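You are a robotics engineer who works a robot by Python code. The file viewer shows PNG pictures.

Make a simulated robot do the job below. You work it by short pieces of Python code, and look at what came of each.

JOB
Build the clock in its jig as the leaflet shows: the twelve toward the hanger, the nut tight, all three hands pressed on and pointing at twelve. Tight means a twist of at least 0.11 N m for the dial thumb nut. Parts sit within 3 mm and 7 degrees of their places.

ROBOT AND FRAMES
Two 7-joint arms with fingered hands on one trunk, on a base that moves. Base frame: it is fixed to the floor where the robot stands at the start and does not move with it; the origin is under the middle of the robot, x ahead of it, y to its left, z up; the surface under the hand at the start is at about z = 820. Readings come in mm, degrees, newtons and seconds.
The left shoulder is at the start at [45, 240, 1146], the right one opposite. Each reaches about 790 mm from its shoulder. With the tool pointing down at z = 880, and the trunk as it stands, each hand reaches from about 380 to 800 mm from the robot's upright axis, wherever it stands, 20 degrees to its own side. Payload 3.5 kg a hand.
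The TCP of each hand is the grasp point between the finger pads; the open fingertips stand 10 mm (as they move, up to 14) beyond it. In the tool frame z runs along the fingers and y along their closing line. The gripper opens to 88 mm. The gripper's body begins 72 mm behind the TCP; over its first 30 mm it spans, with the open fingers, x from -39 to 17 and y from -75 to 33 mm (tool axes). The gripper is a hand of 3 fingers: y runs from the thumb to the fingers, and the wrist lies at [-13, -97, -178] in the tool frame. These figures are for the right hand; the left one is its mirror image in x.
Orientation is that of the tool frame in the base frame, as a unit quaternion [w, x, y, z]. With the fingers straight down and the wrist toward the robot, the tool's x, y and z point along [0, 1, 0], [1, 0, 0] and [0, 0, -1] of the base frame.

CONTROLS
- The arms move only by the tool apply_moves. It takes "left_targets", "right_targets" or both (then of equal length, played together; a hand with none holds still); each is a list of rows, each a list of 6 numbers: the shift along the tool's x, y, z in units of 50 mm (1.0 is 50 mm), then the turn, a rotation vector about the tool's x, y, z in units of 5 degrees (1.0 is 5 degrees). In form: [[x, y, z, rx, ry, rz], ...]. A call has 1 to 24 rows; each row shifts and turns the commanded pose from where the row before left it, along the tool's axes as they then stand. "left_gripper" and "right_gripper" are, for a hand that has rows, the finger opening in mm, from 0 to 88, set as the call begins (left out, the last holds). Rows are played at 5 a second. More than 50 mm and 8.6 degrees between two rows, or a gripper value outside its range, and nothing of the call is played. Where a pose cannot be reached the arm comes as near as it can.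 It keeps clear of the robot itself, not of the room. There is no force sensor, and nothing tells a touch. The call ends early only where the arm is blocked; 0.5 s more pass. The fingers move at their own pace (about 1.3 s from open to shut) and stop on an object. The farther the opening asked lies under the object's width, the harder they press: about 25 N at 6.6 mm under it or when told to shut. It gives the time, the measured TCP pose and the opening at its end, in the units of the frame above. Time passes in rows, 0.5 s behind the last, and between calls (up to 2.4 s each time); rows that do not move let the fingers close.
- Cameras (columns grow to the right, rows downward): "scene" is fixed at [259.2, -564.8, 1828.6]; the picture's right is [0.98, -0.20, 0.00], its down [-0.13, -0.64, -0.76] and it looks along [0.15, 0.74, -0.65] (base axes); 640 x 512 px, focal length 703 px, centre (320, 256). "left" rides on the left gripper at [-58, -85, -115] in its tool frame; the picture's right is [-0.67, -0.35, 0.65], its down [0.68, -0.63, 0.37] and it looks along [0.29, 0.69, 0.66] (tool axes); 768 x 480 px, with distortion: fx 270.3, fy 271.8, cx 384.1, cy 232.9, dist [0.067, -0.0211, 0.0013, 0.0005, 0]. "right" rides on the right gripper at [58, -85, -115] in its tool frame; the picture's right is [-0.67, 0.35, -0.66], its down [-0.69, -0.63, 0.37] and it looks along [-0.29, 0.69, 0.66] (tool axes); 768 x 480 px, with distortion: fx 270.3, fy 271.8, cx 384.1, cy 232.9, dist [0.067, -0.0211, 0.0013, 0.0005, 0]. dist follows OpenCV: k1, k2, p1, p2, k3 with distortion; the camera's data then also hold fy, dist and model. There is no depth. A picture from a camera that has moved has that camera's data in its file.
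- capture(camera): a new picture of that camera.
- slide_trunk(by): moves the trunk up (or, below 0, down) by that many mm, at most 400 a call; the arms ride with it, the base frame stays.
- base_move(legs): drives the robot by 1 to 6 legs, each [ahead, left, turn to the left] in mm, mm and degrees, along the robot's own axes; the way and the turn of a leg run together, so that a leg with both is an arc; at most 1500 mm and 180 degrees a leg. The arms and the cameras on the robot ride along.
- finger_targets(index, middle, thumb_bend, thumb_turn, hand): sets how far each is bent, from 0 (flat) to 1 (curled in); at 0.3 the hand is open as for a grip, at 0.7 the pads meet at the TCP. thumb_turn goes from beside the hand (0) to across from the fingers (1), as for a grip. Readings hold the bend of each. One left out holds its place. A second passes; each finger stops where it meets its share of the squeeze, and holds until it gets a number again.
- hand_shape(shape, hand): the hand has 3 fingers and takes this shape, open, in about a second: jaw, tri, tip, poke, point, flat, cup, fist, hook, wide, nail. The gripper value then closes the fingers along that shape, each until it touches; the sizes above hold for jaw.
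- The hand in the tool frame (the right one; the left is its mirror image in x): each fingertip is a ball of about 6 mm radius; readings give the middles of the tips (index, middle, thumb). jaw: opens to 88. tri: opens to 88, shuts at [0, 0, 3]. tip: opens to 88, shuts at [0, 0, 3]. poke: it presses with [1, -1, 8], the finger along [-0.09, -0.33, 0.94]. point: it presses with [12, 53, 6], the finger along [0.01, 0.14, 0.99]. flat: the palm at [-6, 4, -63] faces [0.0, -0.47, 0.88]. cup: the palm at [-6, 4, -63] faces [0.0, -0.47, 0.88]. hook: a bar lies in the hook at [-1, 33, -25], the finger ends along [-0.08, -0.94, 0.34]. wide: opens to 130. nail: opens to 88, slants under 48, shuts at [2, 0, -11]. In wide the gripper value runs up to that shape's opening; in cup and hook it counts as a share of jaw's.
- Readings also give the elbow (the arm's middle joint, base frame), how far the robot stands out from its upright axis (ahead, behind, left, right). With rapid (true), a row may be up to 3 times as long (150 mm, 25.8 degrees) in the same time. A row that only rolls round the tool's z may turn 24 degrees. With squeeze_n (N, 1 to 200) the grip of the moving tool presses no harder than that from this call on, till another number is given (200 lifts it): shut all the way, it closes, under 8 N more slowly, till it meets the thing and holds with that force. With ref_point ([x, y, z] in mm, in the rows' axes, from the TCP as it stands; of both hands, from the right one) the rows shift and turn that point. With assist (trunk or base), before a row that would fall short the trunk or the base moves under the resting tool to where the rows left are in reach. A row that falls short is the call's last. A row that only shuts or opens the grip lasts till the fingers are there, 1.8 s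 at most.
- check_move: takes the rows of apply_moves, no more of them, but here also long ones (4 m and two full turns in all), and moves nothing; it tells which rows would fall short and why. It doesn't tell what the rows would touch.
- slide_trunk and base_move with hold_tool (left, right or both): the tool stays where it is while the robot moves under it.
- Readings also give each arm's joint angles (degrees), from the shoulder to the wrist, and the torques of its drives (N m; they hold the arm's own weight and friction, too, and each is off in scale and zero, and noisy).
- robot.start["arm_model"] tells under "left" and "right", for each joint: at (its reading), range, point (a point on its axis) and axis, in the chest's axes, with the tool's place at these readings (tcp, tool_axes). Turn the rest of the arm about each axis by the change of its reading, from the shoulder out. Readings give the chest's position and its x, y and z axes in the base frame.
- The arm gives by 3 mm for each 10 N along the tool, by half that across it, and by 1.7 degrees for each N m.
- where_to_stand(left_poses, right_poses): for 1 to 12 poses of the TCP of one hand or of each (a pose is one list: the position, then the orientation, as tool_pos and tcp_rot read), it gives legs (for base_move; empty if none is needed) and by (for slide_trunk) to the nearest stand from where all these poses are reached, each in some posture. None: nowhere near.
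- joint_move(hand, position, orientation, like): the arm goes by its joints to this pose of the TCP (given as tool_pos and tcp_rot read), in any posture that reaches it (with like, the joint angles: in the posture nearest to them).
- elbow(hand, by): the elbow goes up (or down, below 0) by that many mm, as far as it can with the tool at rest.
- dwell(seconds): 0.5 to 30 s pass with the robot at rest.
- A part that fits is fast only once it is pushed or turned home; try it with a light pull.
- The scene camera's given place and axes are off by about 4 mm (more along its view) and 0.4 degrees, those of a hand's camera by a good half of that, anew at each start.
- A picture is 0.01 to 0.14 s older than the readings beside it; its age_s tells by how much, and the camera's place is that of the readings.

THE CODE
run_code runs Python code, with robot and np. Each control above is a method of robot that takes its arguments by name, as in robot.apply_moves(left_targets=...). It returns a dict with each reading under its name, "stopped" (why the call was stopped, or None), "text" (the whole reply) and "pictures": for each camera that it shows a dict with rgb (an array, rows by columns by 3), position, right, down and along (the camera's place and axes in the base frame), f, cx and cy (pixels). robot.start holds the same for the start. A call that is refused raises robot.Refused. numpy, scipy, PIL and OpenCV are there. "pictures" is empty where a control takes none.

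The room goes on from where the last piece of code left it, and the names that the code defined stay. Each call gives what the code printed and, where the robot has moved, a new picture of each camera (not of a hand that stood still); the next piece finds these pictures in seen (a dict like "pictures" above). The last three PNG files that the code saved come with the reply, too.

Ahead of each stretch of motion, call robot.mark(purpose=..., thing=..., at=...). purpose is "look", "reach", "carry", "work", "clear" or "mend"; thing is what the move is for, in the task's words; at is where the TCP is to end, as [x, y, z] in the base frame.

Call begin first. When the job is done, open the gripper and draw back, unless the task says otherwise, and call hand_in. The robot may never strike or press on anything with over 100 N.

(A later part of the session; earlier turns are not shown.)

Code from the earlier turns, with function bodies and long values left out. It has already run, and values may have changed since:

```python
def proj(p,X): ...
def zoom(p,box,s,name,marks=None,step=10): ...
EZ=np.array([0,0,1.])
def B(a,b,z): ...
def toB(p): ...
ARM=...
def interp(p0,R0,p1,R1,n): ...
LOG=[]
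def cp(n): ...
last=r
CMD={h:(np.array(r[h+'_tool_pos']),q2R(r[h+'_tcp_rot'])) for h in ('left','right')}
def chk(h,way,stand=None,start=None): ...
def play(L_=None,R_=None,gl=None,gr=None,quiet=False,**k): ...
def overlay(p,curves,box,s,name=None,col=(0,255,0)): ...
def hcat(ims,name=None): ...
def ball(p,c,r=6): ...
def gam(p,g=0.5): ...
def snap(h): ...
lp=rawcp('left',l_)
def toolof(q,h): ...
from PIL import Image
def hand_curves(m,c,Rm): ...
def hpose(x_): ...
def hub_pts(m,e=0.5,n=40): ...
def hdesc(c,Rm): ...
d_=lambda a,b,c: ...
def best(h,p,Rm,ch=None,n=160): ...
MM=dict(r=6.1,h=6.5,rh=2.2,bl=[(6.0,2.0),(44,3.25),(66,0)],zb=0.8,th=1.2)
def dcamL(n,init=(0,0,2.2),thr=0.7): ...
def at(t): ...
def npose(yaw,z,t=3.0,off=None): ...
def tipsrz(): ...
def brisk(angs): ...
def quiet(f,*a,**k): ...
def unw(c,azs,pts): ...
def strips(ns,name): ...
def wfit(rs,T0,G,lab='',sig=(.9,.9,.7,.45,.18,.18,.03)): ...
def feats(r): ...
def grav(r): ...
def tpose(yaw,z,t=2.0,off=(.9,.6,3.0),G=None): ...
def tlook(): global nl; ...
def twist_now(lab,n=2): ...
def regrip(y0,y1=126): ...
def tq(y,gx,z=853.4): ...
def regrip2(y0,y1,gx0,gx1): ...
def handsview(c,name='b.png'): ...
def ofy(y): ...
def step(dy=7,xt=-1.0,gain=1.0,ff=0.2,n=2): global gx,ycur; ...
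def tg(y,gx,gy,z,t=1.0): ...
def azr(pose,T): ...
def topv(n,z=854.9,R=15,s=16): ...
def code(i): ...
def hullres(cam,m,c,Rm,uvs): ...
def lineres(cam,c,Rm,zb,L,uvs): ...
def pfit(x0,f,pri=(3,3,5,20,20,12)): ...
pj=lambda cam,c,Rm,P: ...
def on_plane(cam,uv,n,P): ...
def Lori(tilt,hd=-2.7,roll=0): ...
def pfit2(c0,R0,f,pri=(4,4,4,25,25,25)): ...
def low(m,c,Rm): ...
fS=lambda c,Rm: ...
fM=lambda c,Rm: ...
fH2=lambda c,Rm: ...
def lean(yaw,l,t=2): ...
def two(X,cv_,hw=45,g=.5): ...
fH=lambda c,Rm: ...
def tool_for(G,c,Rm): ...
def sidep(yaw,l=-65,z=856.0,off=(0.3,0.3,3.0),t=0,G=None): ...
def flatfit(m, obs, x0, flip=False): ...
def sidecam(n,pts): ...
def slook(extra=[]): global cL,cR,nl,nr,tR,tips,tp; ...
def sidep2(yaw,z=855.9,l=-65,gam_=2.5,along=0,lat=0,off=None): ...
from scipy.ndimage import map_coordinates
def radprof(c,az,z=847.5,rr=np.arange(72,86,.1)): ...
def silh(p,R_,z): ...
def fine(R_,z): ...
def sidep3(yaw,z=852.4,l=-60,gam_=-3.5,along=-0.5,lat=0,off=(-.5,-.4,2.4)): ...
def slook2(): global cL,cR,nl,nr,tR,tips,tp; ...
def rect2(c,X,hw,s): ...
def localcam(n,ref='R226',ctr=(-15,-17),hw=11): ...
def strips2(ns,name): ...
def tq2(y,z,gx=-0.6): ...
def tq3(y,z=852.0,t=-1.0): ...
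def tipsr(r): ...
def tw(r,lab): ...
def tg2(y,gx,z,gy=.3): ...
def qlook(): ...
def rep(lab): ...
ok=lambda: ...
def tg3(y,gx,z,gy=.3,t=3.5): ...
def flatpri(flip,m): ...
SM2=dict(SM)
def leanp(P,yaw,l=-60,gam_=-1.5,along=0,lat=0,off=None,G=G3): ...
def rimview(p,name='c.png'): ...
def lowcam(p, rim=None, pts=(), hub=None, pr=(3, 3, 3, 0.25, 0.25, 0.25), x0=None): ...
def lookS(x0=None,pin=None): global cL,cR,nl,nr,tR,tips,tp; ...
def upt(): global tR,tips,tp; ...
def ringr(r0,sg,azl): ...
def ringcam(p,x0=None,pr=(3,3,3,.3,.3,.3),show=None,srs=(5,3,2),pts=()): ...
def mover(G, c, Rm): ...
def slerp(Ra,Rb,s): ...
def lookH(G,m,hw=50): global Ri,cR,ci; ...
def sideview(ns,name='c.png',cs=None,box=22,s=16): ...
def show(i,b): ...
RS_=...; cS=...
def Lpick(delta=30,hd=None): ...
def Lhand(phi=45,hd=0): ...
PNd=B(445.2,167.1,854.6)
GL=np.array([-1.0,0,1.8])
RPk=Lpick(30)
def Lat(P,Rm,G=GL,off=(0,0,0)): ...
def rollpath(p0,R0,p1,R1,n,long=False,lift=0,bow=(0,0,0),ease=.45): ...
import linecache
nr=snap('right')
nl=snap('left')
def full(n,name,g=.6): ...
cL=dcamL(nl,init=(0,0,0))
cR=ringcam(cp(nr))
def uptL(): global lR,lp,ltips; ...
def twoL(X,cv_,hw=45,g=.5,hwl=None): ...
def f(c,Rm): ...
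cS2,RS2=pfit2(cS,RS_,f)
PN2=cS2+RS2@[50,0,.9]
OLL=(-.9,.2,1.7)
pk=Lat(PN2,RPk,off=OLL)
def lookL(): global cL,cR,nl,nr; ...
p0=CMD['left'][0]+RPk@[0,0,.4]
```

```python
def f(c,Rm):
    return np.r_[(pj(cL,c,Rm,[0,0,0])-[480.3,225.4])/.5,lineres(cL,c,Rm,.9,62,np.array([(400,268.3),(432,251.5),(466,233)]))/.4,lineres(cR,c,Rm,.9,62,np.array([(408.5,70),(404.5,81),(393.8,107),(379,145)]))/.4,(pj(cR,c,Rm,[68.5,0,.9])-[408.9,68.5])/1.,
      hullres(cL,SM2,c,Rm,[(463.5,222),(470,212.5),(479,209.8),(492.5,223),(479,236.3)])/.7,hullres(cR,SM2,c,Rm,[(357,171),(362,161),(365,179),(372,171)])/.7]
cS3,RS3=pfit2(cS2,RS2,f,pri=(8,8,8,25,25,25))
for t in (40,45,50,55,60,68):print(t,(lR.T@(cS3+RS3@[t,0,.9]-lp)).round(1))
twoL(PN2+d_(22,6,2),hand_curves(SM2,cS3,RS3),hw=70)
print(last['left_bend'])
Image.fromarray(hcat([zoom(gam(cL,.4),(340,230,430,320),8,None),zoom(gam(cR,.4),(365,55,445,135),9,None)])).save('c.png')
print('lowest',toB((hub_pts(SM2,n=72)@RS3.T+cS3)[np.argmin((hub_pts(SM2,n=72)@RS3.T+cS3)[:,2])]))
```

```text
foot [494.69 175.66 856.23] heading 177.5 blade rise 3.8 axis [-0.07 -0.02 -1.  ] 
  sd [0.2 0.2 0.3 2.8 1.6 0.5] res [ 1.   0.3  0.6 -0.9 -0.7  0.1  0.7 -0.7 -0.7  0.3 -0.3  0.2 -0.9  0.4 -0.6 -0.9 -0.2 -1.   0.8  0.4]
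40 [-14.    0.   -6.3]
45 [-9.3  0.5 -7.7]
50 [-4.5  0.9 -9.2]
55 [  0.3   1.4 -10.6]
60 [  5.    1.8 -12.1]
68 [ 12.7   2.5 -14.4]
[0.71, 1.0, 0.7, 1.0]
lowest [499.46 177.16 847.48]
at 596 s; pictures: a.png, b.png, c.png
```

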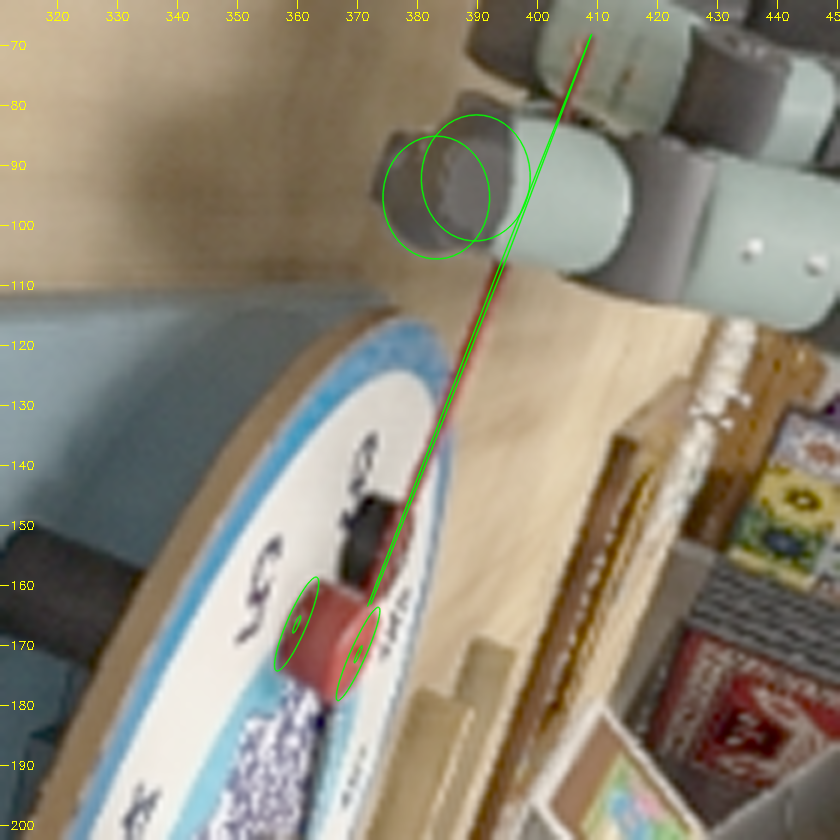

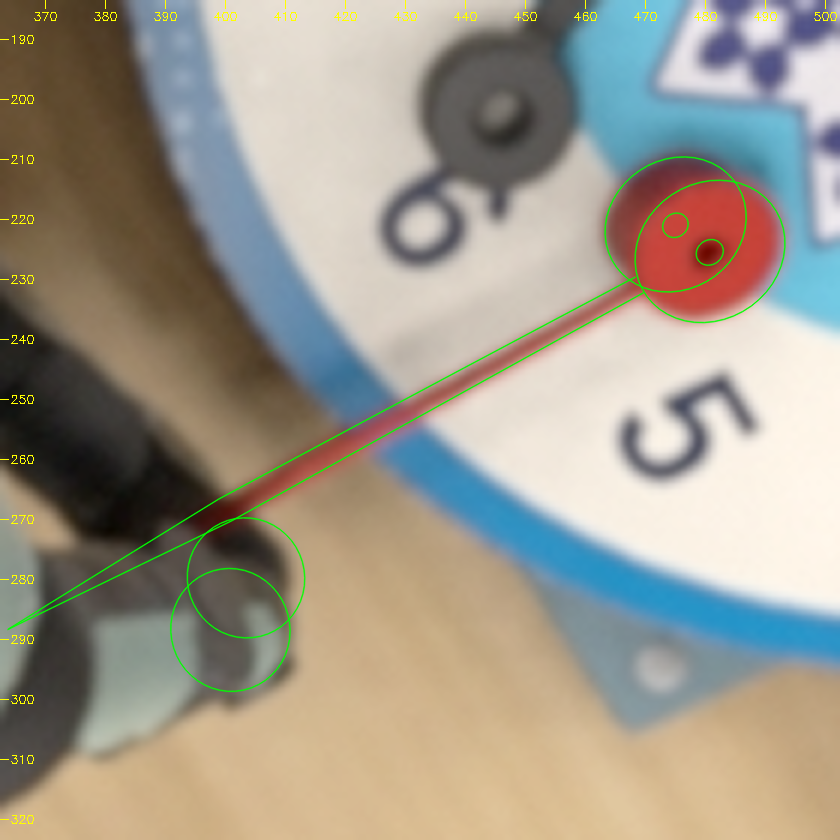

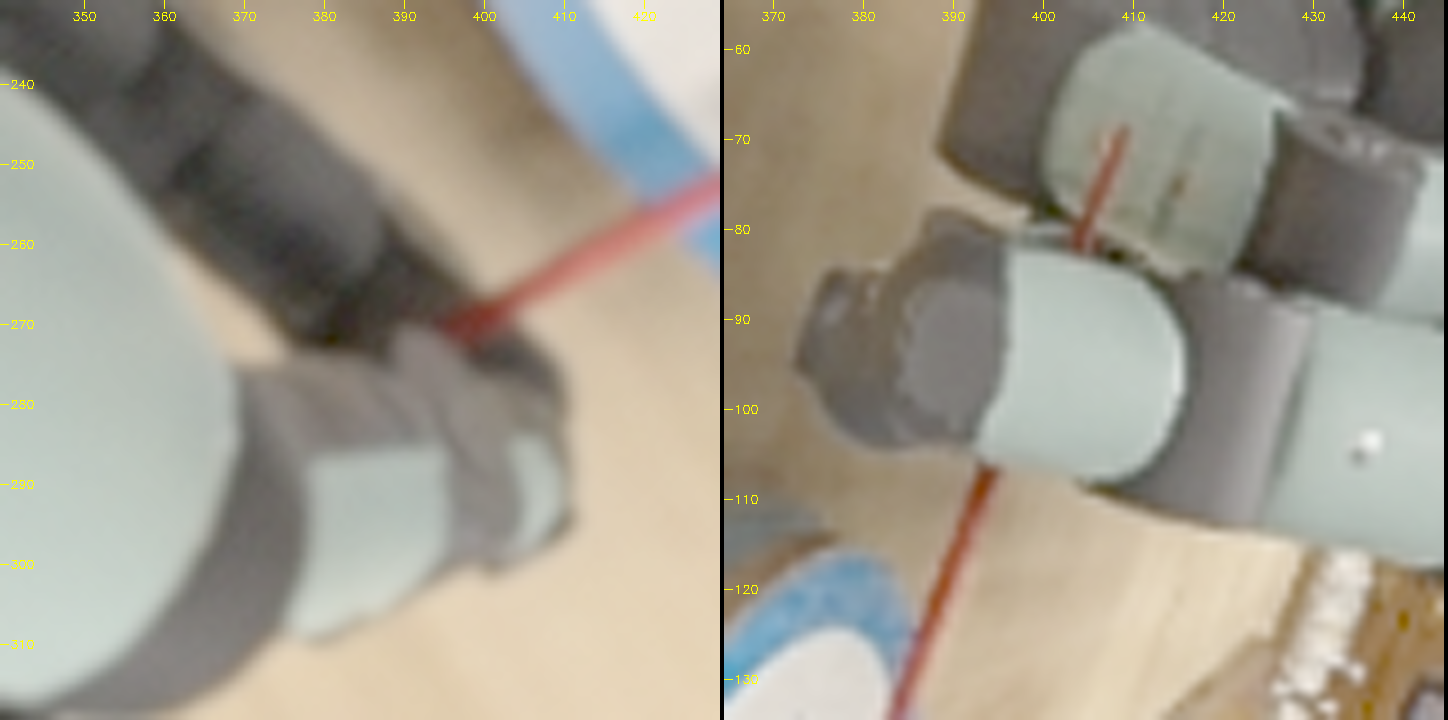

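```python
for i,r in enumerate(LOG):
    ft=np.array(r['left_fingertips']);
    key=(r['left_shape'],round(r['left_gripper_width']),tuple(r['left_bend']))
    if i==0 or (key[0]!=pk_[0] or abs(key[1]-pk_[1])>0):
        print(i,r['t'],r['left_shape'],r['left_gripper_width'],r['left_bend'],'sep %.1f'%np.linalg.norm(ft[0]-ft[2]),ft.tolist())
    pk_=key
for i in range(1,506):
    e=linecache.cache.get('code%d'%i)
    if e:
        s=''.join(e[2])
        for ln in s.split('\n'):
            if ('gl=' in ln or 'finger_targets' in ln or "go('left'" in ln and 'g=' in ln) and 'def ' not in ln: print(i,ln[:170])
```

```text
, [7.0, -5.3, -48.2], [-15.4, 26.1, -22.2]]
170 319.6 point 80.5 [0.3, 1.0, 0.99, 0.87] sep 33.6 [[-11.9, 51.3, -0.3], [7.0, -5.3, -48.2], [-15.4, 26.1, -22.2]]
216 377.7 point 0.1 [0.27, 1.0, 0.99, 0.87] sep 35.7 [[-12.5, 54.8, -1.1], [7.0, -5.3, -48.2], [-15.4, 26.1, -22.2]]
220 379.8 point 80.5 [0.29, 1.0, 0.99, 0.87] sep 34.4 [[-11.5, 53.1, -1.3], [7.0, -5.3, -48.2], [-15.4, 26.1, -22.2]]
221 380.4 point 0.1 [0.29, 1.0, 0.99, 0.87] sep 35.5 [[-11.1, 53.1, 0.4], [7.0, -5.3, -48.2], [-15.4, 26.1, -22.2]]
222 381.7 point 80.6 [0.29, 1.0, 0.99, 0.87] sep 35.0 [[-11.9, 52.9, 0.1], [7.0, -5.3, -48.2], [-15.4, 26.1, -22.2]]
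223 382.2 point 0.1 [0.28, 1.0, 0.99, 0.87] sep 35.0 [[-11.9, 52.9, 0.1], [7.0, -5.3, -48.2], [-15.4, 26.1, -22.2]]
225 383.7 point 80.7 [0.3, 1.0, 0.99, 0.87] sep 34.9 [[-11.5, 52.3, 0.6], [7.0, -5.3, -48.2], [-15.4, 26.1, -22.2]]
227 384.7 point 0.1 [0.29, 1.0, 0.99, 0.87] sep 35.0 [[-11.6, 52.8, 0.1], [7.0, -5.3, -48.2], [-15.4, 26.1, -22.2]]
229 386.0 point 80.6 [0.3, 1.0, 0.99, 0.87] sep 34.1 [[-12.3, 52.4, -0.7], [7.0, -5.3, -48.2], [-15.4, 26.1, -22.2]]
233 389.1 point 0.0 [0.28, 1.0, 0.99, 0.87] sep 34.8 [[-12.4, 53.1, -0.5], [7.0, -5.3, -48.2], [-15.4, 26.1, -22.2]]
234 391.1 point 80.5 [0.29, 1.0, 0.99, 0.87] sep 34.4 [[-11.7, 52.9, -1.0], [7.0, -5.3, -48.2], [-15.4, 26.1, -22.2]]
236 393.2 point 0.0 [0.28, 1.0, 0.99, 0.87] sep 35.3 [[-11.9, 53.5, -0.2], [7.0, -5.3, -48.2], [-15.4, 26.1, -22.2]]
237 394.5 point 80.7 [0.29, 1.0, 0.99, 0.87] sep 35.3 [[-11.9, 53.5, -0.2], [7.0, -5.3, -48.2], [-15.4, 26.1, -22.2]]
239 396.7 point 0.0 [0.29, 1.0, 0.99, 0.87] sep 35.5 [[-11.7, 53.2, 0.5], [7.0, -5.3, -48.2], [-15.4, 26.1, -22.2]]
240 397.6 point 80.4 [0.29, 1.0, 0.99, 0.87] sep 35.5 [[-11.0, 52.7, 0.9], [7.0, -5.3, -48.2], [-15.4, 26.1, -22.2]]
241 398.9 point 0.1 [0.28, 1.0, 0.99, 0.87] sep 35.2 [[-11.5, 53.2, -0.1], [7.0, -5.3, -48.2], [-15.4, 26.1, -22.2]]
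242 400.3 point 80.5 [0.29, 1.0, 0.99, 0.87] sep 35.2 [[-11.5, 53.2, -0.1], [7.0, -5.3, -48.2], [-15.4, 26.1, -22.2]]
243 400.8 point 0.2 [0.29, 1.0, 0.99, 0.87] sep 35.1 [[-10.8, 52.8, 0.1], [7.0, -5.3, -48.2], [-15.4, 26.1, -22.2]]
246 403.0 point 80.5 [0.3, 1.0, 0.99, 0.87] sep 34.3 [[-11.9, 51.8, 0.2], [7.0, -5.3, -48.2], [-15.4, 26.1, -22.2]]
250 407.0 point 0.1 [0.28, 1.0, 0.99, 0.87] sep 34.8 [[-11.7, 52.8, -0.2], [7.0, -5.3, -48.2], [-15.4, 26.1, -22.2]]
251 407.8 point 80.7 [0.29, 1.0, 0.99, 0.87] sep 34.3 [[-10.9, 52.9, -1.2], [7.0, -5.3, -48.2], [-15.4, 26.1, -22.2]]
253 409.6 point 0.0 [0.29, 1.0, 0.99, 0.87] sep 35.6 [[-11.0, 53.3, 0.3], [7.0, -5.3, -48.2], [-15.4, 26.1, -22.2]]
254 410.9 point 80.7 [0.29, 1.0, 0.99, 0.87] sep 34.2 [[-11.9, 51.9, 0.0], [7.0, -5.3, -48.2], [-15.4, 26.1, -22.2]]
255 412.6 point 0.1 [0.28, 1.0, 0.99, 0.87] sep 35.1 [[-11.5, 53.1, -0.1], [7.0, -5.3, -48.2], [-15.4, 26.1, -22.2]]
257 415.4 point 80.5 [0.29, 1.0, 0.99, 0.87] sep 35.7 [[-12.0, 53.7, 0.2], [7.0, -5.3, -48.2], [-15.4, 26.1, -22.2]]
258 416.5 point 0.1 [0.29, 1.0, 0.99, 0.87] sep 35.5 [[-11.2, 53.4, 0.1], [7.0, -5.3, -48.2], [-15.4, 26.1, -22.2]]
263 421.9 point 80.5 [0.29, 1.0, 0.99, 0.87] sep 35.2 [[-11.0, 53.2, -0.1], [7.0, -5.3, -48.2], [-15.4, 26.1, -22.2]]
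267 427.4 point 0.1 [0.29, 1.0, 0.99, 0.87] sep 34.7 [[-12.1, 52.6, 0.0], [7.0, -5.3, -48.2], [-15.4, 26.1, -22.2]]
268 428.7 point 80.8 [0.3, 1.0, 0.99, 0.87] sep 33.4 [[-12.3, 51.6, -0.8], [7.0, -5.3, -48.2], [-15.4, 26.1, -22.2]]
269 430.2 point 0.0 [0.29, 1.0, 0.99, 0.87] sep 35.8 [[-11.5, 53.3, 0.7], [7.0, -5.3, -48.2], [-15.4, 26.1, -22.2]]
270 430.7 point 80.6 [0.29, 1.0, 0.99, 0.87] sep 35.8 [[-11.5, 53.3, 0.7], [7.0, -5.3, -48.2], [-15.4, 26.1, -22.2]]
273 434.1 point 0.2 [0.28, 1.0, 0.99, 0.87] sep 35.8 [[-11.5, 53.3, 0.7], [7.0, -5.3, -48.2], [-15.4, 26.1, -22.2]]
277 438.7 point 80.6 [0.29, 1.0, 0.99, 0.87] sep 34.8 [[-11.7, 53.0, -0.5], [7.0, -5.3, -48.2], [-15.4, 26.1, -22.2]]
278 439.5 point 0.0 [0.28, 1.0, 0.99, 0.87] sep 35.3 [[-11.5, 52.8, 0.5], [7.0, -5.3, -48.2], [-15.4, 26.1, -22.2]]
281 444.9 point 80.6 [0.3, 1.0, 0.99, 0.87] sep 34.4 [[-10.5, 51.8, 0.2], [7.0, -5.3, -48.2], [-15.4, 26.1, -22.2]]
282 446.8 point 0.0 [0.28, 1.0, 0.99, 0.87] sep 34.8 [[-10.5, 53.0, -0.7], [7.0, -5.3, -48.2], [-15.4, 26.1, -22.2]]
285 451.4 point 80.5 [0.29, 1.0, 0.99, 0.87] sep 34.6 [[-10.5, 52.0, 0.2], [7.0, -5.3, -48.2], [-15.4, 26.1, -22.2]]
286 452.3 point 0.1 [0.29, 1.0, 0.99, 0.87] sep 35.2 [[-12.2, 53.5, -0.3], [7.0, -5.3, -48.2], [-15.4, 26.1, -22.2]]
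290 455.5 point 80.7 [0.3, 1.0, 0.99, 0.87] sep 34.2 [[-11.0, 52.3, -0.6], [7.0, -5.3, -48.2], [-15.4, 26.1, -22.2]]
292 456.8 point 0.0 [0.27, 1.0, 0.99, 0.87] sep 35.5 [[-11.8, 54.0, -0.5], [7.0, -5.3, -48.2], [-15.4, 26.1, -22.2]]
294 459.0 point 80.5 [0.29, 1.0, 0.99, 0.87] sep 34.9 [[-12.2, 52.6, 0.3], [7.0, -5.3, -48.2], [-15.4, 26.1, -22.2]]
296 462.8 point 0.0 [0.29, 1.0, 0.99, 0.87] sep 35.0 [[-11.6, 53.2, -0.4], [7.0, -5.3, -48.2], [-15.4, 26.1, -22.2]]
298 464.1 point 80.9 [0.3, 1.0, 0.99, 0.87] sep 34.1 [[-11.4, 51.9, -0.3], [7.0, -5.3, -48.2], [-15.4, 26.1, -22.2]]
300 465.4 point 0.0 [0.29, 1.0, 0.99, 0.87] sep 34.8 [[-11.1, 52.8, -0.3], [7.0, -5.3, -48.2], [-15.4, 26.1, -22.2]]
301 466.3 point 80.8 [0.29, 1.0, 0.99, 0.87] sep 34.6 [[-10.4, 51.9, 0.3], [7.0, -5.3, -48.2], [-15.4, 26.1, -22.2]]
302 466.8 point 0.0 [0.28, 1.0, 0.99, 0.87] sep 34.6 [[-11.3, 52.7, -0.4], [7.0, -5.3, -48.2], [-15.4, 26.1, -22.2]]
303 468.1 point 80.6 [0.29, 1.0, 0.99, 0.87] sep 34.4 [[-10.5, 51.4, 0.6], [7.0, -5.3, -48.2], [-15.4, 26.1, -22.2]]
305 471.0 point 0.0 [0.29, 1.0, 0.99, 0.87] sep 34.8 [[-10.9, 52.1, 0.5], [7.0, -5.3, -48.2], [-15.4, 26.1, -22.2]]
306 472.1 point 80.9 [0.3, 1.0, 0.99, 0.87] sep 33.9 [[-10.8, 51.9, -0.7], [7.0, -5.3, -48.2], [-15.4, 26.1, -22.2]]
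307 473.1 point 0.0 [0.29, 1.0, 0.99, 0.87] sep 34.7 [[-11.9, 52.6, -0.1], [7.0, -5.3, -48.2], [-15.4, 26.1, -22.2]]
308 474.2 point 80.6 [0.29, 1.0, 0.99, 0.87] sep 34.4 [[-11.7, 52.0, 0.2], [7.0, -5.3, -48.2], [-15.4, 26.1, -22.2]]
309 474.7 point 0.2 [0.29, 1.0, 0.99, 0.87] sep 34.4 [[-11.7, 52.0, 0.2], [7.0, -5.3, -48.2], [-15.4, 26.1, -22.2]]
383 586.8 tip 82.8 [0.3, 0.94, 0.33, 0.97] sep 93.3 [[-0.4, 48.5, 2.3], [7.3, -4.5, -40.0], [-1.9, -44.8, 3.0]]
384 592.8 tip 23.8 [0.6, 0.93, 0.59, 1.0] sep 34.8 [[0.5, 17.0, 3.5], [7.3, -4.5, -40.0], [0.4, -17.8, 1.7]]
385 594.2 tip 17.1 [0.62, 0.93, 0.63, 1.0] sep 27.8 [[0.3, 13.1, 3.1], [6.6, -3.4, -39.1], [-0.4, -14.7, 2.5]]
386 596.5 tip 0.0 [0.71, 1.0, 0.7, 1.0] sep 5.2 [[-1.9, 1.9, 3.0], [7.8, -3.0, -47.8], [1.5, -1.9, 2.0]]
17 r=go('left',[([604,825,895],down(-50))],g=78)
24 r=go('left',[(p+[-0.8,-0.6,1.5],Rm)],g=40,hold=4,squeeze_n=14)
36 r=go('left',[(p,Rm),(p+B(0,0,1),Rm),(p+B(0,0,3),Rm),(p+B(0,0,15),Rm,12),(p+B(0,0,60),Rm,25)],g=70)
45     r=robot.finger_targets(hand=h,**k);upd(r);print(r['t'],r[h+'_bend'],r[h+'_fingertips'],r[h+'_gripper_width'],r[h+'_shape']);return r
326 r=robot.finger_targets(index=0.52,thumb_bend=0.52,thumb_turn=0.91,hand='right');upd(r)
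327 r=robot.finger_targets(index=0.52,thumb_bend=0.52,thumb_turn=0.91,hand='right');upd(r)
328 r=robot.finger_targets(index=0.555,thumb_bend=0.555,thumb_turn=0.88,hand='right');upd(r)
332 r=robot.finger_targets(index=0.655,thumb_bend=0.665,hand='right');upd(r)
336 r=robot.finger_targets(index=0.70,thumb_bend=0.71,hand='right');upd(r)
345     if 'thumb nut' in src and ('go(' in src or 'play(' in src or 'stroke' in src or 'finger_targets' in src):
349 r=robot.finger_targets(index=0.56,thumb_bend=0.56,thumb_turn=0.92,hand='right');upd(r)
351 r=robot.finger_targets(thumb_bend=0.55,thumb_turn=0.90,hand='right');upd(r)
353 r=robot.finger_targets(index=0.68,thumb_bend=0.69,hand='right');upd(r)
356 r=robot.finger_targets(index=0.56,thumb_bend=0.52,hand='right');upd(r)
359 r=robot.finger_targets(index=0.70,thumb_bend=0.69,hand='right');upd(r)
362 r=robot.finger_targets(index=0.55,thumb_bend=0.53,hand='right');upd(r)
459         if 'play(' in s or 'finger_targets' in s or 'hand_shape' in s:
at 596 s; pictures: none, as the robot has not moved
```

```python
pk_=None
for i,r in enumerate(LOG):
    ft=np.array(r['right_fingertips']);key=(r['right_shape'],r['right_gripper_width'])
    if (pk_ is None or key[0]!=pk_[0] or abs(key[1]-pk_[1])>.6) and r['right_gripper_width']<30 and (i<215 or i>365):
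        print(i,r['t'],r['right_shape'],r['right_gripper_width'],r['right_bend'],'sep %.1f'%np.linalg.norm(ft[0]-ft[2]),ft[[0,2]].tolist())
    pk_=key
```

```text
34 67.3 nail 25.6 [0.71, 0.93, 0.5, 1.0] sep 35.4 [[1.3, 17.3, -11.0], [2.4, -18.1, -12.0]]
35 68.6 nail 14.4 [0.72, 0.97, 0.5, 1.0] sep 28.4 [[1.5, 12.9, -10.2], [1.3, -15.5, -10.0]]
47 86.0 tri 16.7 [0.63, 0.64, 0.62, 1.0] sep 28.8 [[7.6, 14.2, 4.1], [0.0, -13.5, 1.8]]
48 87.0 tri 11.2 [0.66, 0.67, 0.66, 1.0] sep 23.1 [[8.4, 11.2, 3.0], [-1.3, -9.8, 2.1]]
49 88.3 tri 11.9 [0.66, 0.66, 0.65, 1.0] sep 23.3 [[7.0, 11.3, 3.0], [-0.7, -10.7, 2.0]]
54 98.5 nail 17.9 [0.72, 0.99, 0.5, 1.0] sep 31.2 [[2.7, 14.0, -10.8], [2.0, -17.2, -10.9]]
56 102.4 nail 17.1 [0.72, 0.98, 0.5, 1.0] sep 31.4 [[2.4, 14.1, -10.6], [3.0, -17.3, -11.2]]
61 114.1 nail 20.3 [0.72, 0.93, 0.5, 1.0] sep 33.2 [[2.3, 14.6, -11.1], [2.5, -18.6, -11.9]]
62 116.7 nail 15.7 [0.72, 1.0, 0.5, 1.0] sep 29.3 [[1.8, 13.3, -10.2], [0.6, -16.0, -10.4]]
64 121.6 nail 16.1 [0.72, 0.98, 0.5, 1.0] sep 30.3 [[1.7, 12.9, -10.2], [2.6, -17.4, -10.9]]
67 128.9 nail 16.3 [0.72, 0.98, 0.5, 1.0] sep 29.3 [[1.4, 13.0, -10.4], [2.8, -16.2, -11.8]]
70 136.4 nail 16.9 [0.72, 0.97, 0.5, 1.0] sep 28.6 [[2.8, 12.7, -10.4], [1.5, -15.8, -11.5]]
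71 138.9 nail 15.6 [0.72, 1.0, 0.5, 1.0] sep 28.6 [[2.8, 12.7, -10.4], [1.5, -15.8, -11.5]]
73 143.9 nail 16.7 [0.72, 0.98, 0.5, 1.0] sep 28.6 [[1.5, 12.5, -11.2], [1.8, -16.1, -12.0]]
76 151.6 nail 16.6 [0.72, 0.99, 0.5, 1.0] sep 28.7 [[3.1, 13.0, -9.3], [1.6, -15.6, -10.9]]
82 165.1 nail 16.6 [0.72, 1.0, 0.5, 1.0] sep 29.0 [[2.5, 13.4, -10.5], [2.3, -15.6, -11.5]]
85 172.7 nail 20.0 [0.71, 0.93, 0.5, 1.0] sep 32.2 [[2.0, 16.0, -10.6], [2.0, -16.2, -11.0]]
86 175.1 nail 16.4 [0.72, 1.0, 0.5, 1.0] sep 30.8 [[1.6, 14.6, -10.4], [1.9, -16.2, -11.7]]
88 178.4 nail 19.9 [0.72, 0.93, 0.5, 1.0] sep 33.4 [[2.2, 14.0, -10.5], [1.4, -19.4, -10.6]]
89 181.2 nail 15.3 [0.72, 1.0, 0.5, 1.0] sep 29.0 [[2.2, 13.3, -10.0], [1.2, -15.7, -11.2]]
91 184.2 nail 17.0 [0.72, 0.96, 0.5, 1.0] sep 29.3 [[2.3, 12.8, -9.3], [-0.3, -16.3, -11.7]]
92 185.4 nail 13.6 [0.73, 1.0, 0.5, 1.0] sep 25.8 [[1.7, 10.7, -10.7], [-2.2, -14.8, -11.5]]
95 190.0 nail 11.1 [0.74, 0.99, 0.5, 1.0] sep 23.8 [[3.2, 10.6, -10.8], [0.8, -13.1, -11.6]]
96 191.2 nail 5.4 [0.75, 1.0, 0.5, 1.0] sep 17.2 [[2.6, 6.0, -11.5], [1.4, -11.1, -12.3]]
98 194.2 nail 18.2 [0.72, 1.0, 0.5, 1.0] sep 29.0 [[5.7, 13.4, -10.8], [1.8, -15.3, -11.6]]
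101 197.4 nail 16.0 [0.72, 1.0, 0.5, 1.0] sep 29.7 [[3.7, 14.2, -9.4], [1.8, -15.3, -12.1]]
106 204.4 tri 14.3 [0.62, 0.66, 0.62, 1.0] sep 29.7 [[8.5, 14.0, 3.7], [0.1, -14.4, 2.2]]
107 205.9 tri 12.9 [0.68, 0.66, 0.64, 1.0] sep 23.4 [[8.1, 9.6, 2.0], [-6.5, -8.5, -0.4]]
114 219.0 nail 26.5 [0.69, 0.93, 0.5, 1.0] sep 38.8 [[1.4, 19.5, -10.8], [0.4, -19.2, -12.5]]
119 227.5 nail 23.5 [0.71, 0.93, 0.5, 1.0] sep 35.6 [[2.0, 17.6, -11.6], [1.7, -18.0, -12.3]]
121 229.8 nail 10.6 [0.74, 0.95, 0.5, 1.0] sep 22.5 [[2.5, 10.3, -10.9], [1.8, -12.2, -11.9]]
122 234.0 nail 6.0 [0.74, 0.97, 0.5, 1.0] sep 18.8 [[3.0, 7.3, -11.1], [2.1, -11.5, -11.4]]
123 237.2 nail 0.2 [0.76, 0.98, 0.55, 1.0] sep 9.5 [[4.4, 2.7, -10.3], [2.3, -6.5, -11.3]]
124 242.1 nail 21.2 [0.71, 0.93, 0.5, 1.0] sep 35.1 [[2.1, 16.9, -10.1], [0.9, -18.2, -10.9]]
125 243.8 nail 15.6 [0.72, 0.93, 0.5, 1.0] sep 28.1 [[2.0, 13.5, -10.2], [1.9, -14.6, -10.9]]
126 245.5 nail 8.7 [0.74, 0.97, 0.5, 1.0] sep 21.6 [[3.3, 9.2, -11.2], [1.8, -12.3, -12.9]]
127 247.0 nail 8.0 [0.74, 0.97, 0.5, 1.0] sep 21.6 [[3.3, 9.2, -11.2], [1.8, -12.3, -12.9]]
128 249.5 nail 19.1 [0.71, 0.93, 0.5, 1.0] sep 33.6 [[2.0, 16.2, -9.9], [1.1, -17.4, -11.1]]
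130 251.9 nail 7.7 [0.74, 0.99, 0.5, 1.0] sep 21.6 [[3.0, 8.8, -10.5], [1.4, -12.7, -11.8]]
132 258.2 nail 5.2 [0.75, 0.99, 0.5, 1.0] sep 18.1 [[2.9, 7.2, -11.7], [3.1, -10.9, -10.6]]
136 263.9 nail 21.8 [0.7, 0.93, 0.5, 1.0] sep 35.0 [[2.4, 16.9, -11.2], [0.9, -18.1, -10.9]]
137 265.5 nail 4.6 [0.74, 0.93, 0.5, 1.0] sep 17.3 [[2.5, 8.3, -10.3], [2.1, -8.9, -11.6]]
138 266.6 nail 3.6 [0.74, 0.93, 0.51, 1.0] sep 17.6 [[2.5, 8.3, -10.3], [1.9, -9.3, -10.3]]
140 268.2 nail 6.6 [0.75, 0.93, 0.5, 1.0] sep 17.3 [[2.3, 8.3, -11.6], [2.0, -9.0, -12.0]]
142 270.1 nail 3.1 [0.74, 0.96, 0.51, 1.0] sep 15.9 [[3.6, 7.6, -9.6], [2.3, -8.1, -11.9]]
143 273.3 nail 4.6 [0.74, 0.93, 0.5, 1.0] sep 16.9 [[2.9, 8.4, -9.9], [1.8, -8.3, -12.2]]
145 276.6 tip 21.0 [0.6, 0.93, 0.61, 1.0] sep 34.1 [[0.0, 17.1, 3.2], [-0.6, -17.0, 3.6]]
147 281.4 tip 11.5 [0.64, 0.93, 0.66, 1.0] sep 25.1 [[-0.2, 12.2, 2.2], [0.3, -12.9, 2.4]]
149 283.8 tip 0.0 [0.67, 0.98, 0.7, 1.0] sep 9.0 [[2.3, 5.2, 4.2], [0.0, -3.4, 3.2]]
155 294.5 tip 7.8 [0.63, 0.93, 0.66, 1.0] sep 23.2 [[0.0, 12.0, 4.7], [0.4, -11.2, 3.4]]
156 297.4 tip 26.1 [0.59, 0.93, 0.58, 1.0] sep 35.0 [[0.3, 17.3, 3.6], [0.0, -17.7, 2.1]]
157 298.6 tip 19.4 [0.6, 0.93, 0.61, 1.0] sep 32.7 [[0.5, 15.5, 4.5], [0.3, -17.1, 1.7]]
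158 299.7 tip 8.0 [0.66, 0.95, 0.65, 1.0] sep 20.4 [[1.0, 8.4, 4.0], [0.2, -11.9, 2.3]]
160 302.4 tip 8.7 [0.66, 0.98, 0.65, 1.0] sep 21.5 [[0.1, 10.2, 3.6], [1.3, -11.2, 1.8]]
161 305.4 tip 16.1 [0.61, 0.93, 0.62, 1.0] sep 31.5 [[1.1, 15.5, 4.0], [0.2, -15.9, 1.7]]
165 311.3 tip 7.0 [0.67, 0.99, 0.66, 1.0] sep 16.9 [[0.9, 7.5, 2.6], [-2.5, -9.0, 2.0]]
166 313.7 tip 14.5 [0.62, 0.93, 0.64, 1.0] sep 29.8 [[-0.4, 14.3, 4.2], [-0.9, -15.4, 2.5]]
169 316.7 tip 4.3 [0.72, 1.0, 0.68, 1.0] sep 7.1 [[5.6, 1.9, 2.0], [2.6, -4.4, 0.5]]
170 319.6 tip 0.0 [0.72, 1.0, 0.7, 1.0] sep 3.2 [[1.7, -0.3, 2.5], [2.3, -3.4, 2.4]]
176 329.6 tip 22.3 [0.58, 0.93, 0.59, 1.0] sep 37.3 [[0.6, 18.3, 3.9], [0.3, -19.0, 3.6]]
177 330.9 tip 3.5 [0.64, 0.95, 0.66, 1.0] sep 20.9 [[1.3, 8.8, 3.7], [0.0, -12.0, 2.7]]
183 337.7 tip 24.6 [0.57, 0.93, 0.59, 1.0] sep 39.0 [[0.3, 19.0, 4.1], [-0.2, -20.0, 3.0]]
186 343.7 tip 4.7 [0.66, 0.96, 0.67, 1.0] sep 21.0 [[0.7, 8.7, 4.0], [-0.4, -12.2, 3.0]]
197 357.7 tip 27.9 [0.58, 0.93, 0.57, 1.0] sep 38.6 [[0.8, 19.2, 2.6], [-0.2, -19.4, 1.8]]
199 361.0 poke 0.1 [0.69, 0.91, 1.0, 0.9] sep 35.6 [[0.6, 3.0, 2.1], [11.4, 1.6, -31.8]]
212 373.2 fingers 17.5 [0.71, 0.93, 1.0, 0.95] sep 32.7 [[1.7, 3.2, 2.4], [8.3, -0.9, -29.4]]
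213 373.9 fingers 15.4 [0.61, 0.93, 0.52, 0.95] sep 31.9 [[4.7, 16.5, 3.2], [11.8, -12.1, -9.1]]
366 564.3 tri 29.9 [0.56, 0.57, 0.57, 1.0] sep 43.5 [[7.0, 20.4, 3.0], [0.1, -22.5, 3.0]]
369 569.6 tip 20.2 [0.69, 0.94, 0.62, 1.0] sep 19.6 [[1.3, 10.2, 1.5], [1.1, -9.4, 0.6]]
370 570.3 tip 24.2 [0.58, 0.93, 0.59, 1.0] sep 37.5 [[0.4, 18.4, 2.9], [0.3, -19.1, 2.7]]
372 573.0 tip 4.7 [0.65, 0.97, 0.66, 1.0] sep 20.2 [[0.0, 9.3, 3.2], [-0.8, -10.9, 3.2]]
373 575.1 tip 5.6 [0.66, 0.97, 0.66, 1.0] sep 20.7 [[1.3, 9.1, 4.0], [-1.1, -11.4, 2.3]]
378 581.2 tip 3.7 [0.66, 0.99, 0.68, 1.0] sep 21.1 [[1.3, 9.1, 4.0], [-0.2, -11.8, 1.9]]
379 582.8 tip 16.0 [0.61, 0.94, 0.63, 1.0] sep 28.5 [[0.1, 13.7, 4.0], [0.4, -14.8, 3.1]]
380 583.9 tip 6.8 [0.66, 0.96, 0.67, 1.0] sep 20.6 [[1.0, 9.5, 3.3], [-0.7, -11.0, 3.5]]
381 584.8 tip 4.9 [0.65, 0.99, 0.67, 1.0] sep 19.7 [[-0.2, 9.2, 4.0], [-1.7, -10.4, 3.4]]
382 585.9 tip 4.1 [0.66, 0.99, 0.68, 1.0] sep 20.5 [[1.0, 9.4, 4.4], [1.4, -11.1, 3.3]]
383 586.8 tip 5.9 [0.67, 0.97, 0.68, 1.0] sep 19.5 [[0.9, 8.4, 3.5], [1.4, -11.1, 3.3]]
384 592.8 tip 25.8 [0.58, 0.93, 0.58, 1.0] sep 36.5 [[-0.1, 18.3, 3.2], [-0.3, -18.2, 2.1]]
at 596 s; pictures: none, as the robot has not moved
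```

```python
CH=(np.array(last['chest position']),np.array(last['chest axes']).T);print(ARM['left']['rng'].tolist(),last['left_joint angles'])
def Lpk(delta,hd):
    u=d_(np.cos(np.radians(hd)),np.sin(np.radians(hd)),0);n=np.cross(u,EZ);d=np.radians(delta)
    z=-n*np.cos(d)-EZ*np.sin(d);y=n*np.sin(d)-EZ*np.cos(d);return np.c_[np.cross(y,z),y,z]
P4=B(446.7,177.8,854.4)
for dl in (10,15,20,25,30):
    for hd in (177.5,187):
        print(dl,hd,best('left',P4,Lpk(dl,hd)))
for dl in (15,20):chk('left',[Lat(P4,Lpk(dl,177.5))])
# outline of the left index finger in the tool frame, from the right camera's view
cs=[[lp+lR@[0,y,z] for z in np.linspace(-70,0,8)] for y in (20,30,40)]
Image.fromarray(overlay(gam(cR,.4),cs,(340,20,520,140),6)).save('a.png')
cs=[[lp+lR@[0,y,z] for z in np.linspace(-70,0,8)] for y in (20,30,40)]+[[lp+lR@[0,y,z] for y in np.linspace(0,45,8)] for z in (-20,-40,-60)]
Image.fromarray(overlay(gam(cL,.5),cs,(230,150,430,330),5)).save('b.png')
```

```text
[[-66.0, 170.0], [-23.0, 147.0], [-147.0, 147.0], [2.0, 144.0], [-164.0, 164.0], [-164.0, 164.0], [-172.0, 172.0]] [65.2, 58.3, -75.4, 127.9, -135.3, 68.9, -8.4]
10 177.5 28 [83, 64, -107, 116, 124, -21, 127] ez1155        | 30 [24, 37, -24, 114, -134, 95, -77] ez912
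10 187 23 [96, 61, -124, 121, 36, -2, -143] ez1192         | 24 [19, 36, -23, 120, -140, 91, -65] ez904
15 177.5 27 [95, 61, -118, 117, 122, -16, 132] ez1192        | 28 [27, 40, -28, 116, -136, 95, -72] ez928
15 187 19 [102, 58, -128, 122, 42, -5, -144] ez1213        | 23 [25, 42, -30, 121, -140, 89, -58] ez928
20 177.5 19 [95, 61, -115, 119, 106, -23, 153] ez1192        | 26 [32, 43, -34, 118, -137, 95, -66] ez947
20 187 15 [107, 54, -132, 123, 49, -8, -144] ez1234        | 22 [30, 44, -34, 122, -142, 91, -53] ez944
25 177.5 17 [109, 53, -130, 119, 109, -14, 154] ez1241       | 25 [38, 46, -40, 119, -138, 95, -61] ez969
25 187 12 [113, 50, -135, 123, 56, -9, -145] ez1254        | 21 [36, 47, -40, 123, -142, 92, -48] ez965
30 177.5  4 [109, 52, -128, 120, 101, -22, 168] ez1243       | 25 [43, 48, -45, 119, -139, 96, -56] ez987
30 187  8 [118, 45, -139, 123, 64, -10, -147] ez1274       | 21 [44, 50, -48, 123, -142, 92, -42] ez994
every row is in reach
left fingertips at the last pose, as now bent (base frame): [[347.0, 331.0, 851.0], [322.0, 374.0, 869.0], [344.0, 330.0, 855.0]]
every row is in reach
left fingertips at the last pose, as now bent (base frame): [[347.0, 331.0, 851.0], [323.0, 372.0, 873.0], [344.0, 330.0, 855.0]]
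at 596 s; pictures: scene, a.png, b.png
```

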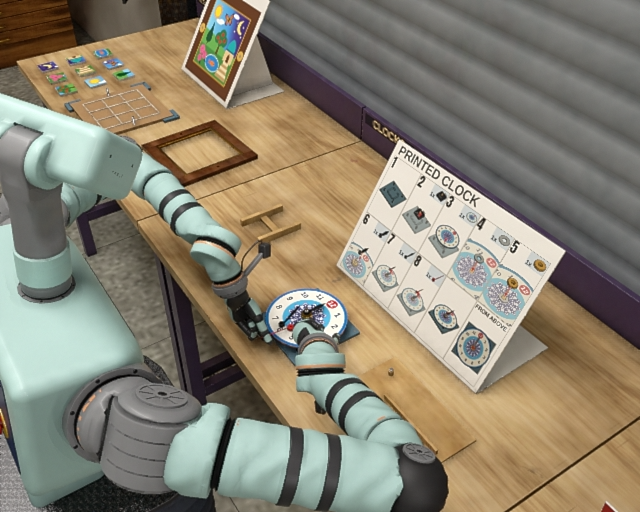

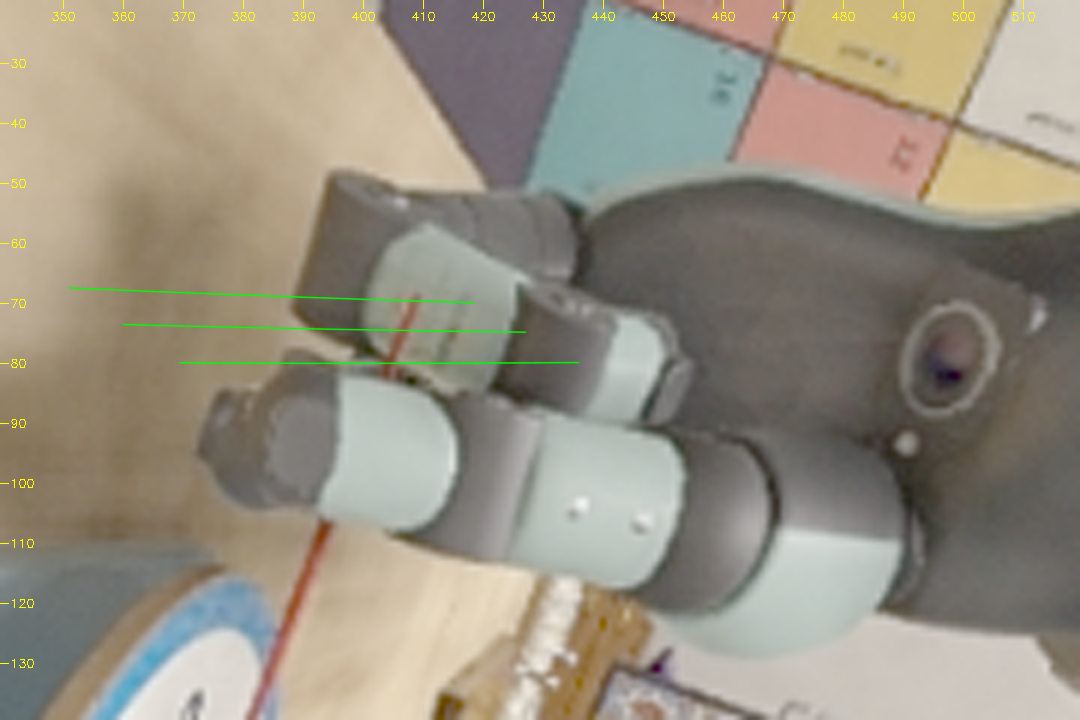

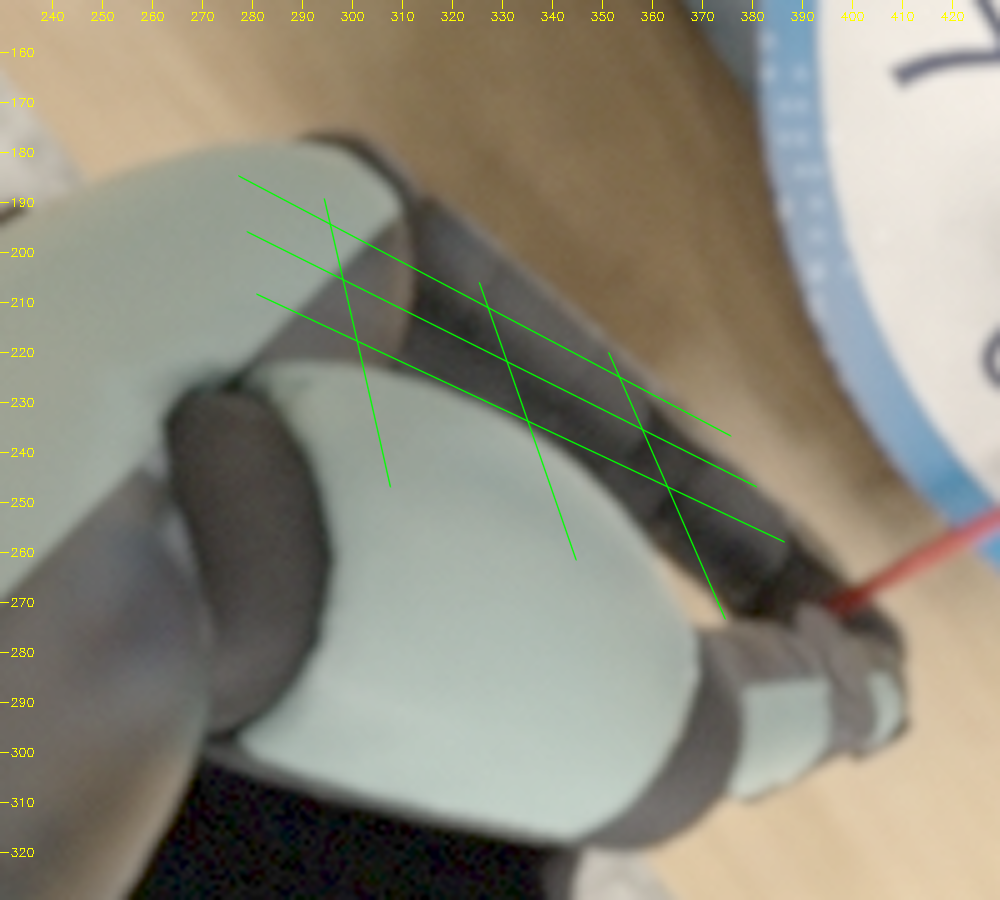

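```python
GL=np.array([0,0,2.7]);RPk=Lpk(15,177.5)
PN4=B(494.7,175.7,854.4)+RPk[:,0]*51;print(toB(PN4))
OLL=(0,.5,2.0)
pk=Lat(PN4,RPk,G=GL,off=OLL)
robot.mark(purpose='mend',thing='second hand (regrip its needle)',at=list(pk[0]))
p0,R0=CMD['left']
ps=[(p0,R0),(p0-[0,0,.7],R0),(p0+d_(0,.5,-1.5),R0)]+interp(p0+d_(0,.5,-1.5),R0,*pk,5)
for p_,R_ in ps:print((R_.T@(PN4+d_(*OLL)-p_)).round(1))
play(L_=ps,gl=17)
lookL()
cS4,RS4=hpose([494.7,175.7,855.3,177.5,0,180])
twoL(PN4+d_(22,0,2),hand_curves(SM2,cS4,RS4),hw=70)
```

```text
[443.75 177.92 854.4 ]
[-3.3  4.5 -7.2]
[-3.3  3.9 -7.6]
[-3.1  3.  -7.5]
[-2.   2.  -5.8]
[-1.1  1.2 -3.8]
[-0.4  0.6 -1.7]
[-0.1  0.2  0.5]
[ 0.  -0.   2.7]
t 599.8 chest [22.7, 127.5, 1148.2]
left [341.7 333.6 855.2] B [442.42 179.76 855.2 ] err [-0.86 -1.72 -1.9 ] rot err [ 0.04 -0.22 -0.51] w 15.7 
   q [58.1, 64.2, -72.0, 119.2, -104.2, 49.2, -48.6] el [70.0, 644.7, 1079.1] tips [[-0.9, 15.3, 3.6], [6.4, -3.5, -39.1], [0.1, -14.9, 3.3]]
L229 dial at [537.03 186.1  848.35] [-0.01 -0.12  0.19] n 12 rms 0.79
ringcam [ 0.01  1.02 -0.77 -0.18  0.01  0.02] n 171 mad 0.32 sd [1.01 0.56 0.39]
L idx [444.27 179.17 839.71] thumb [442.71 171.76 868.96] GL [443.13 176.16 854.72] cmd-true [0.62 2.27 1.68] [[-0.9, 15.3, 3.6], [6.4, -3.5, -39.1], [0.1, -14.9, 3.3]] 15.7
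at 600 s; pictures: scene, left, a.png, b.png
```

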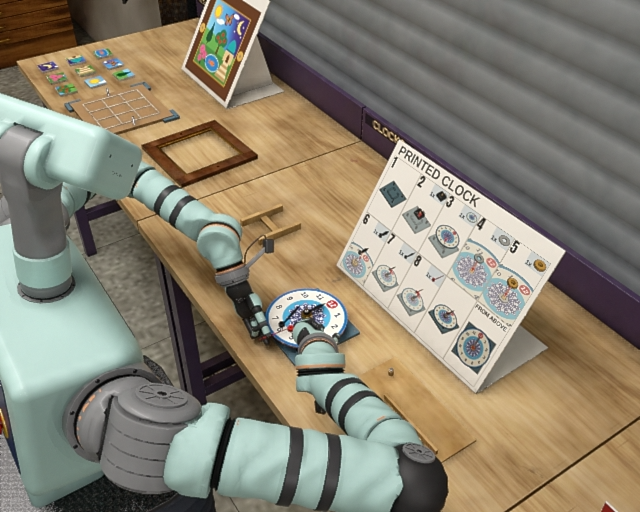

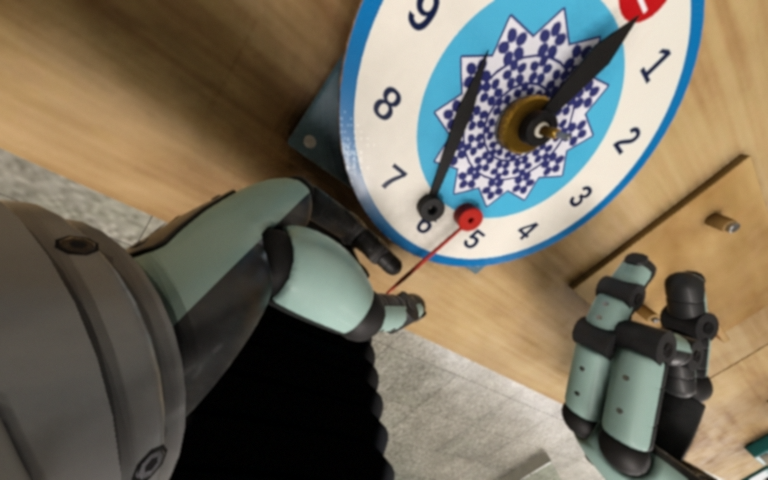

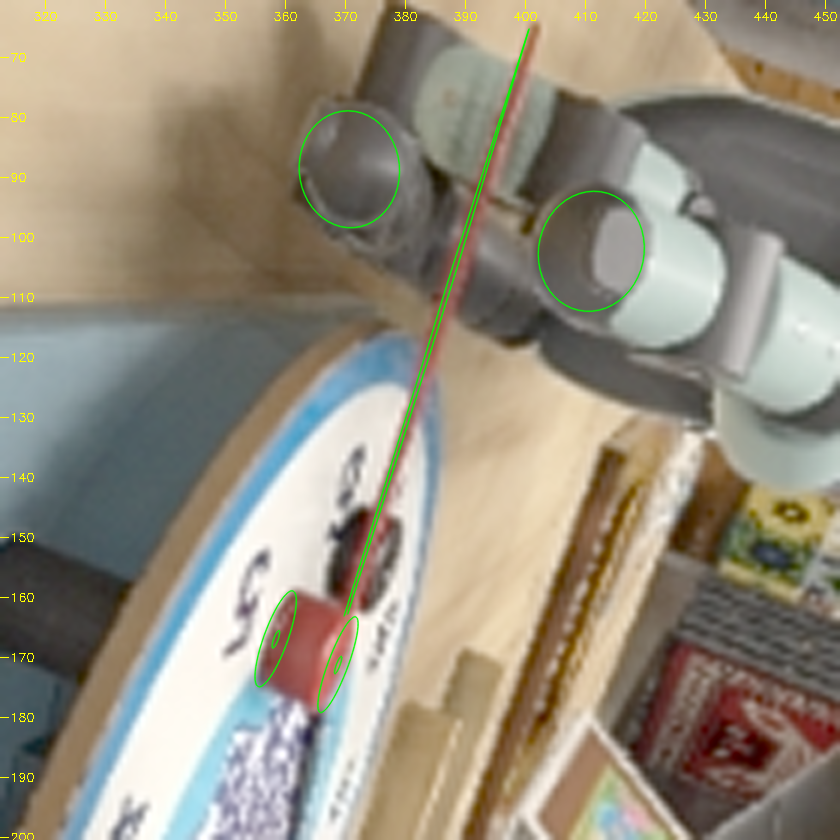

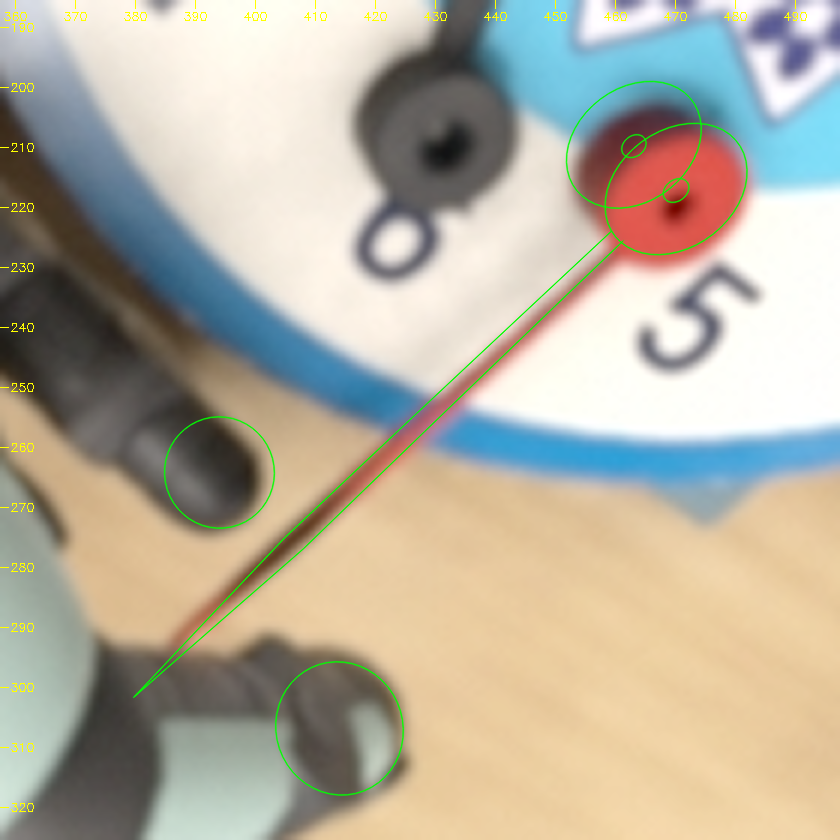

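```python
def ridge(cam,uv0,uv1,n=12,hw=5):
    # centre points of the red needle near a guessed line
    im=cam['rgb'].astype(float);Lg=np.log(im+12);V=Lg[...,0]-Lg[...,1]*.7-Lg[...,2]*.3-.6*Lg.mean(2)
    uv0,uv1=np.array(uv0,float),np.array(uv1,float);t=(uv1-uv0)/np.linalg.norm(uv1-uv0);nn=np.array([-t[1],t[0]]);o=[]
    for p_ in np.linspace(uv0,uv1,n):
        ss=np.arange(-hw,hw+.01,.1);v=np.mean([map_coordinates(V,p_[::-1,None]+nn[::-1,None]*ss+t[::-1,None]*k,order=3) for k in (-1,0,1)],0)
        v=v-np.linspace(v[:8].mean(),v[-8:].mean(),len(v));w=np.clip(v-v.max()*.5,0,None);o.append(p_+nn*(w@ss/w.sum()))
    return np.array(o)
uL=ridge(cL,(391,288),(456,231),10);uR=ridge(cR,(400.5,69),(377,143),10)
def f(c,Rm):
    return np.r_[(pj(cL,c,Rm,[0,0,0])-[470,220])/.5,lineres(cL,c,Rm,.9,62,uL)/.4,lineres(cR,c,Rm,.9,62,uR)/.4,(pj(cR,c,Rm,[68.5,0,.9])-[401.5,64.5])/1.,np.degrees(Rm[2,:2])/1.]
cS4,RS4=pfit2(cS4,RS4,f)
for t in (48,51,54):print(t,(lR.T@(cS4+RS4@[t,0,.9]-lp)).round(1))
Image.fromarray(zoom(gam(cL,.55),(375,248,435,325),13,None,marks=uL)).save('a.png')
Image.fromarray(zoom(gam(cR,.55),(355,70,430,120),14,None,marks=uR)).save('b.png')
for k in (0,2):print(proj(cL,ltips[k]),proj(cR,ltips[k]))
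```

```text
foot [493.66 174.41 855.52] heading 175.0 blade rise -0.1 axis [ 0. -0. -1.] 
  sd [0.3 0.3 0.2 1.  0.4 0.4] res [ 0.9  0.6  0.2  0.  -0.1  0.1  0.2  0.2 -0.3 -0.4 -0.3 -0.3  0.6  0.3 -0.5 -0.8  0.3 -0.6 -0.1  0.2  0.4  0.   0.3 -0.3 -0.1 -0. ]
48 [-2.6  0.9  0.3]
51 [0.4 0.9 0.2]
54 [3.4 0.9 0.1]
[[394.06 264.21]] [[370.74  88.87]]
[[414.03 306.77]] [[411.02 102.54]]
at 600 s; pictures: a.png, b.png
```

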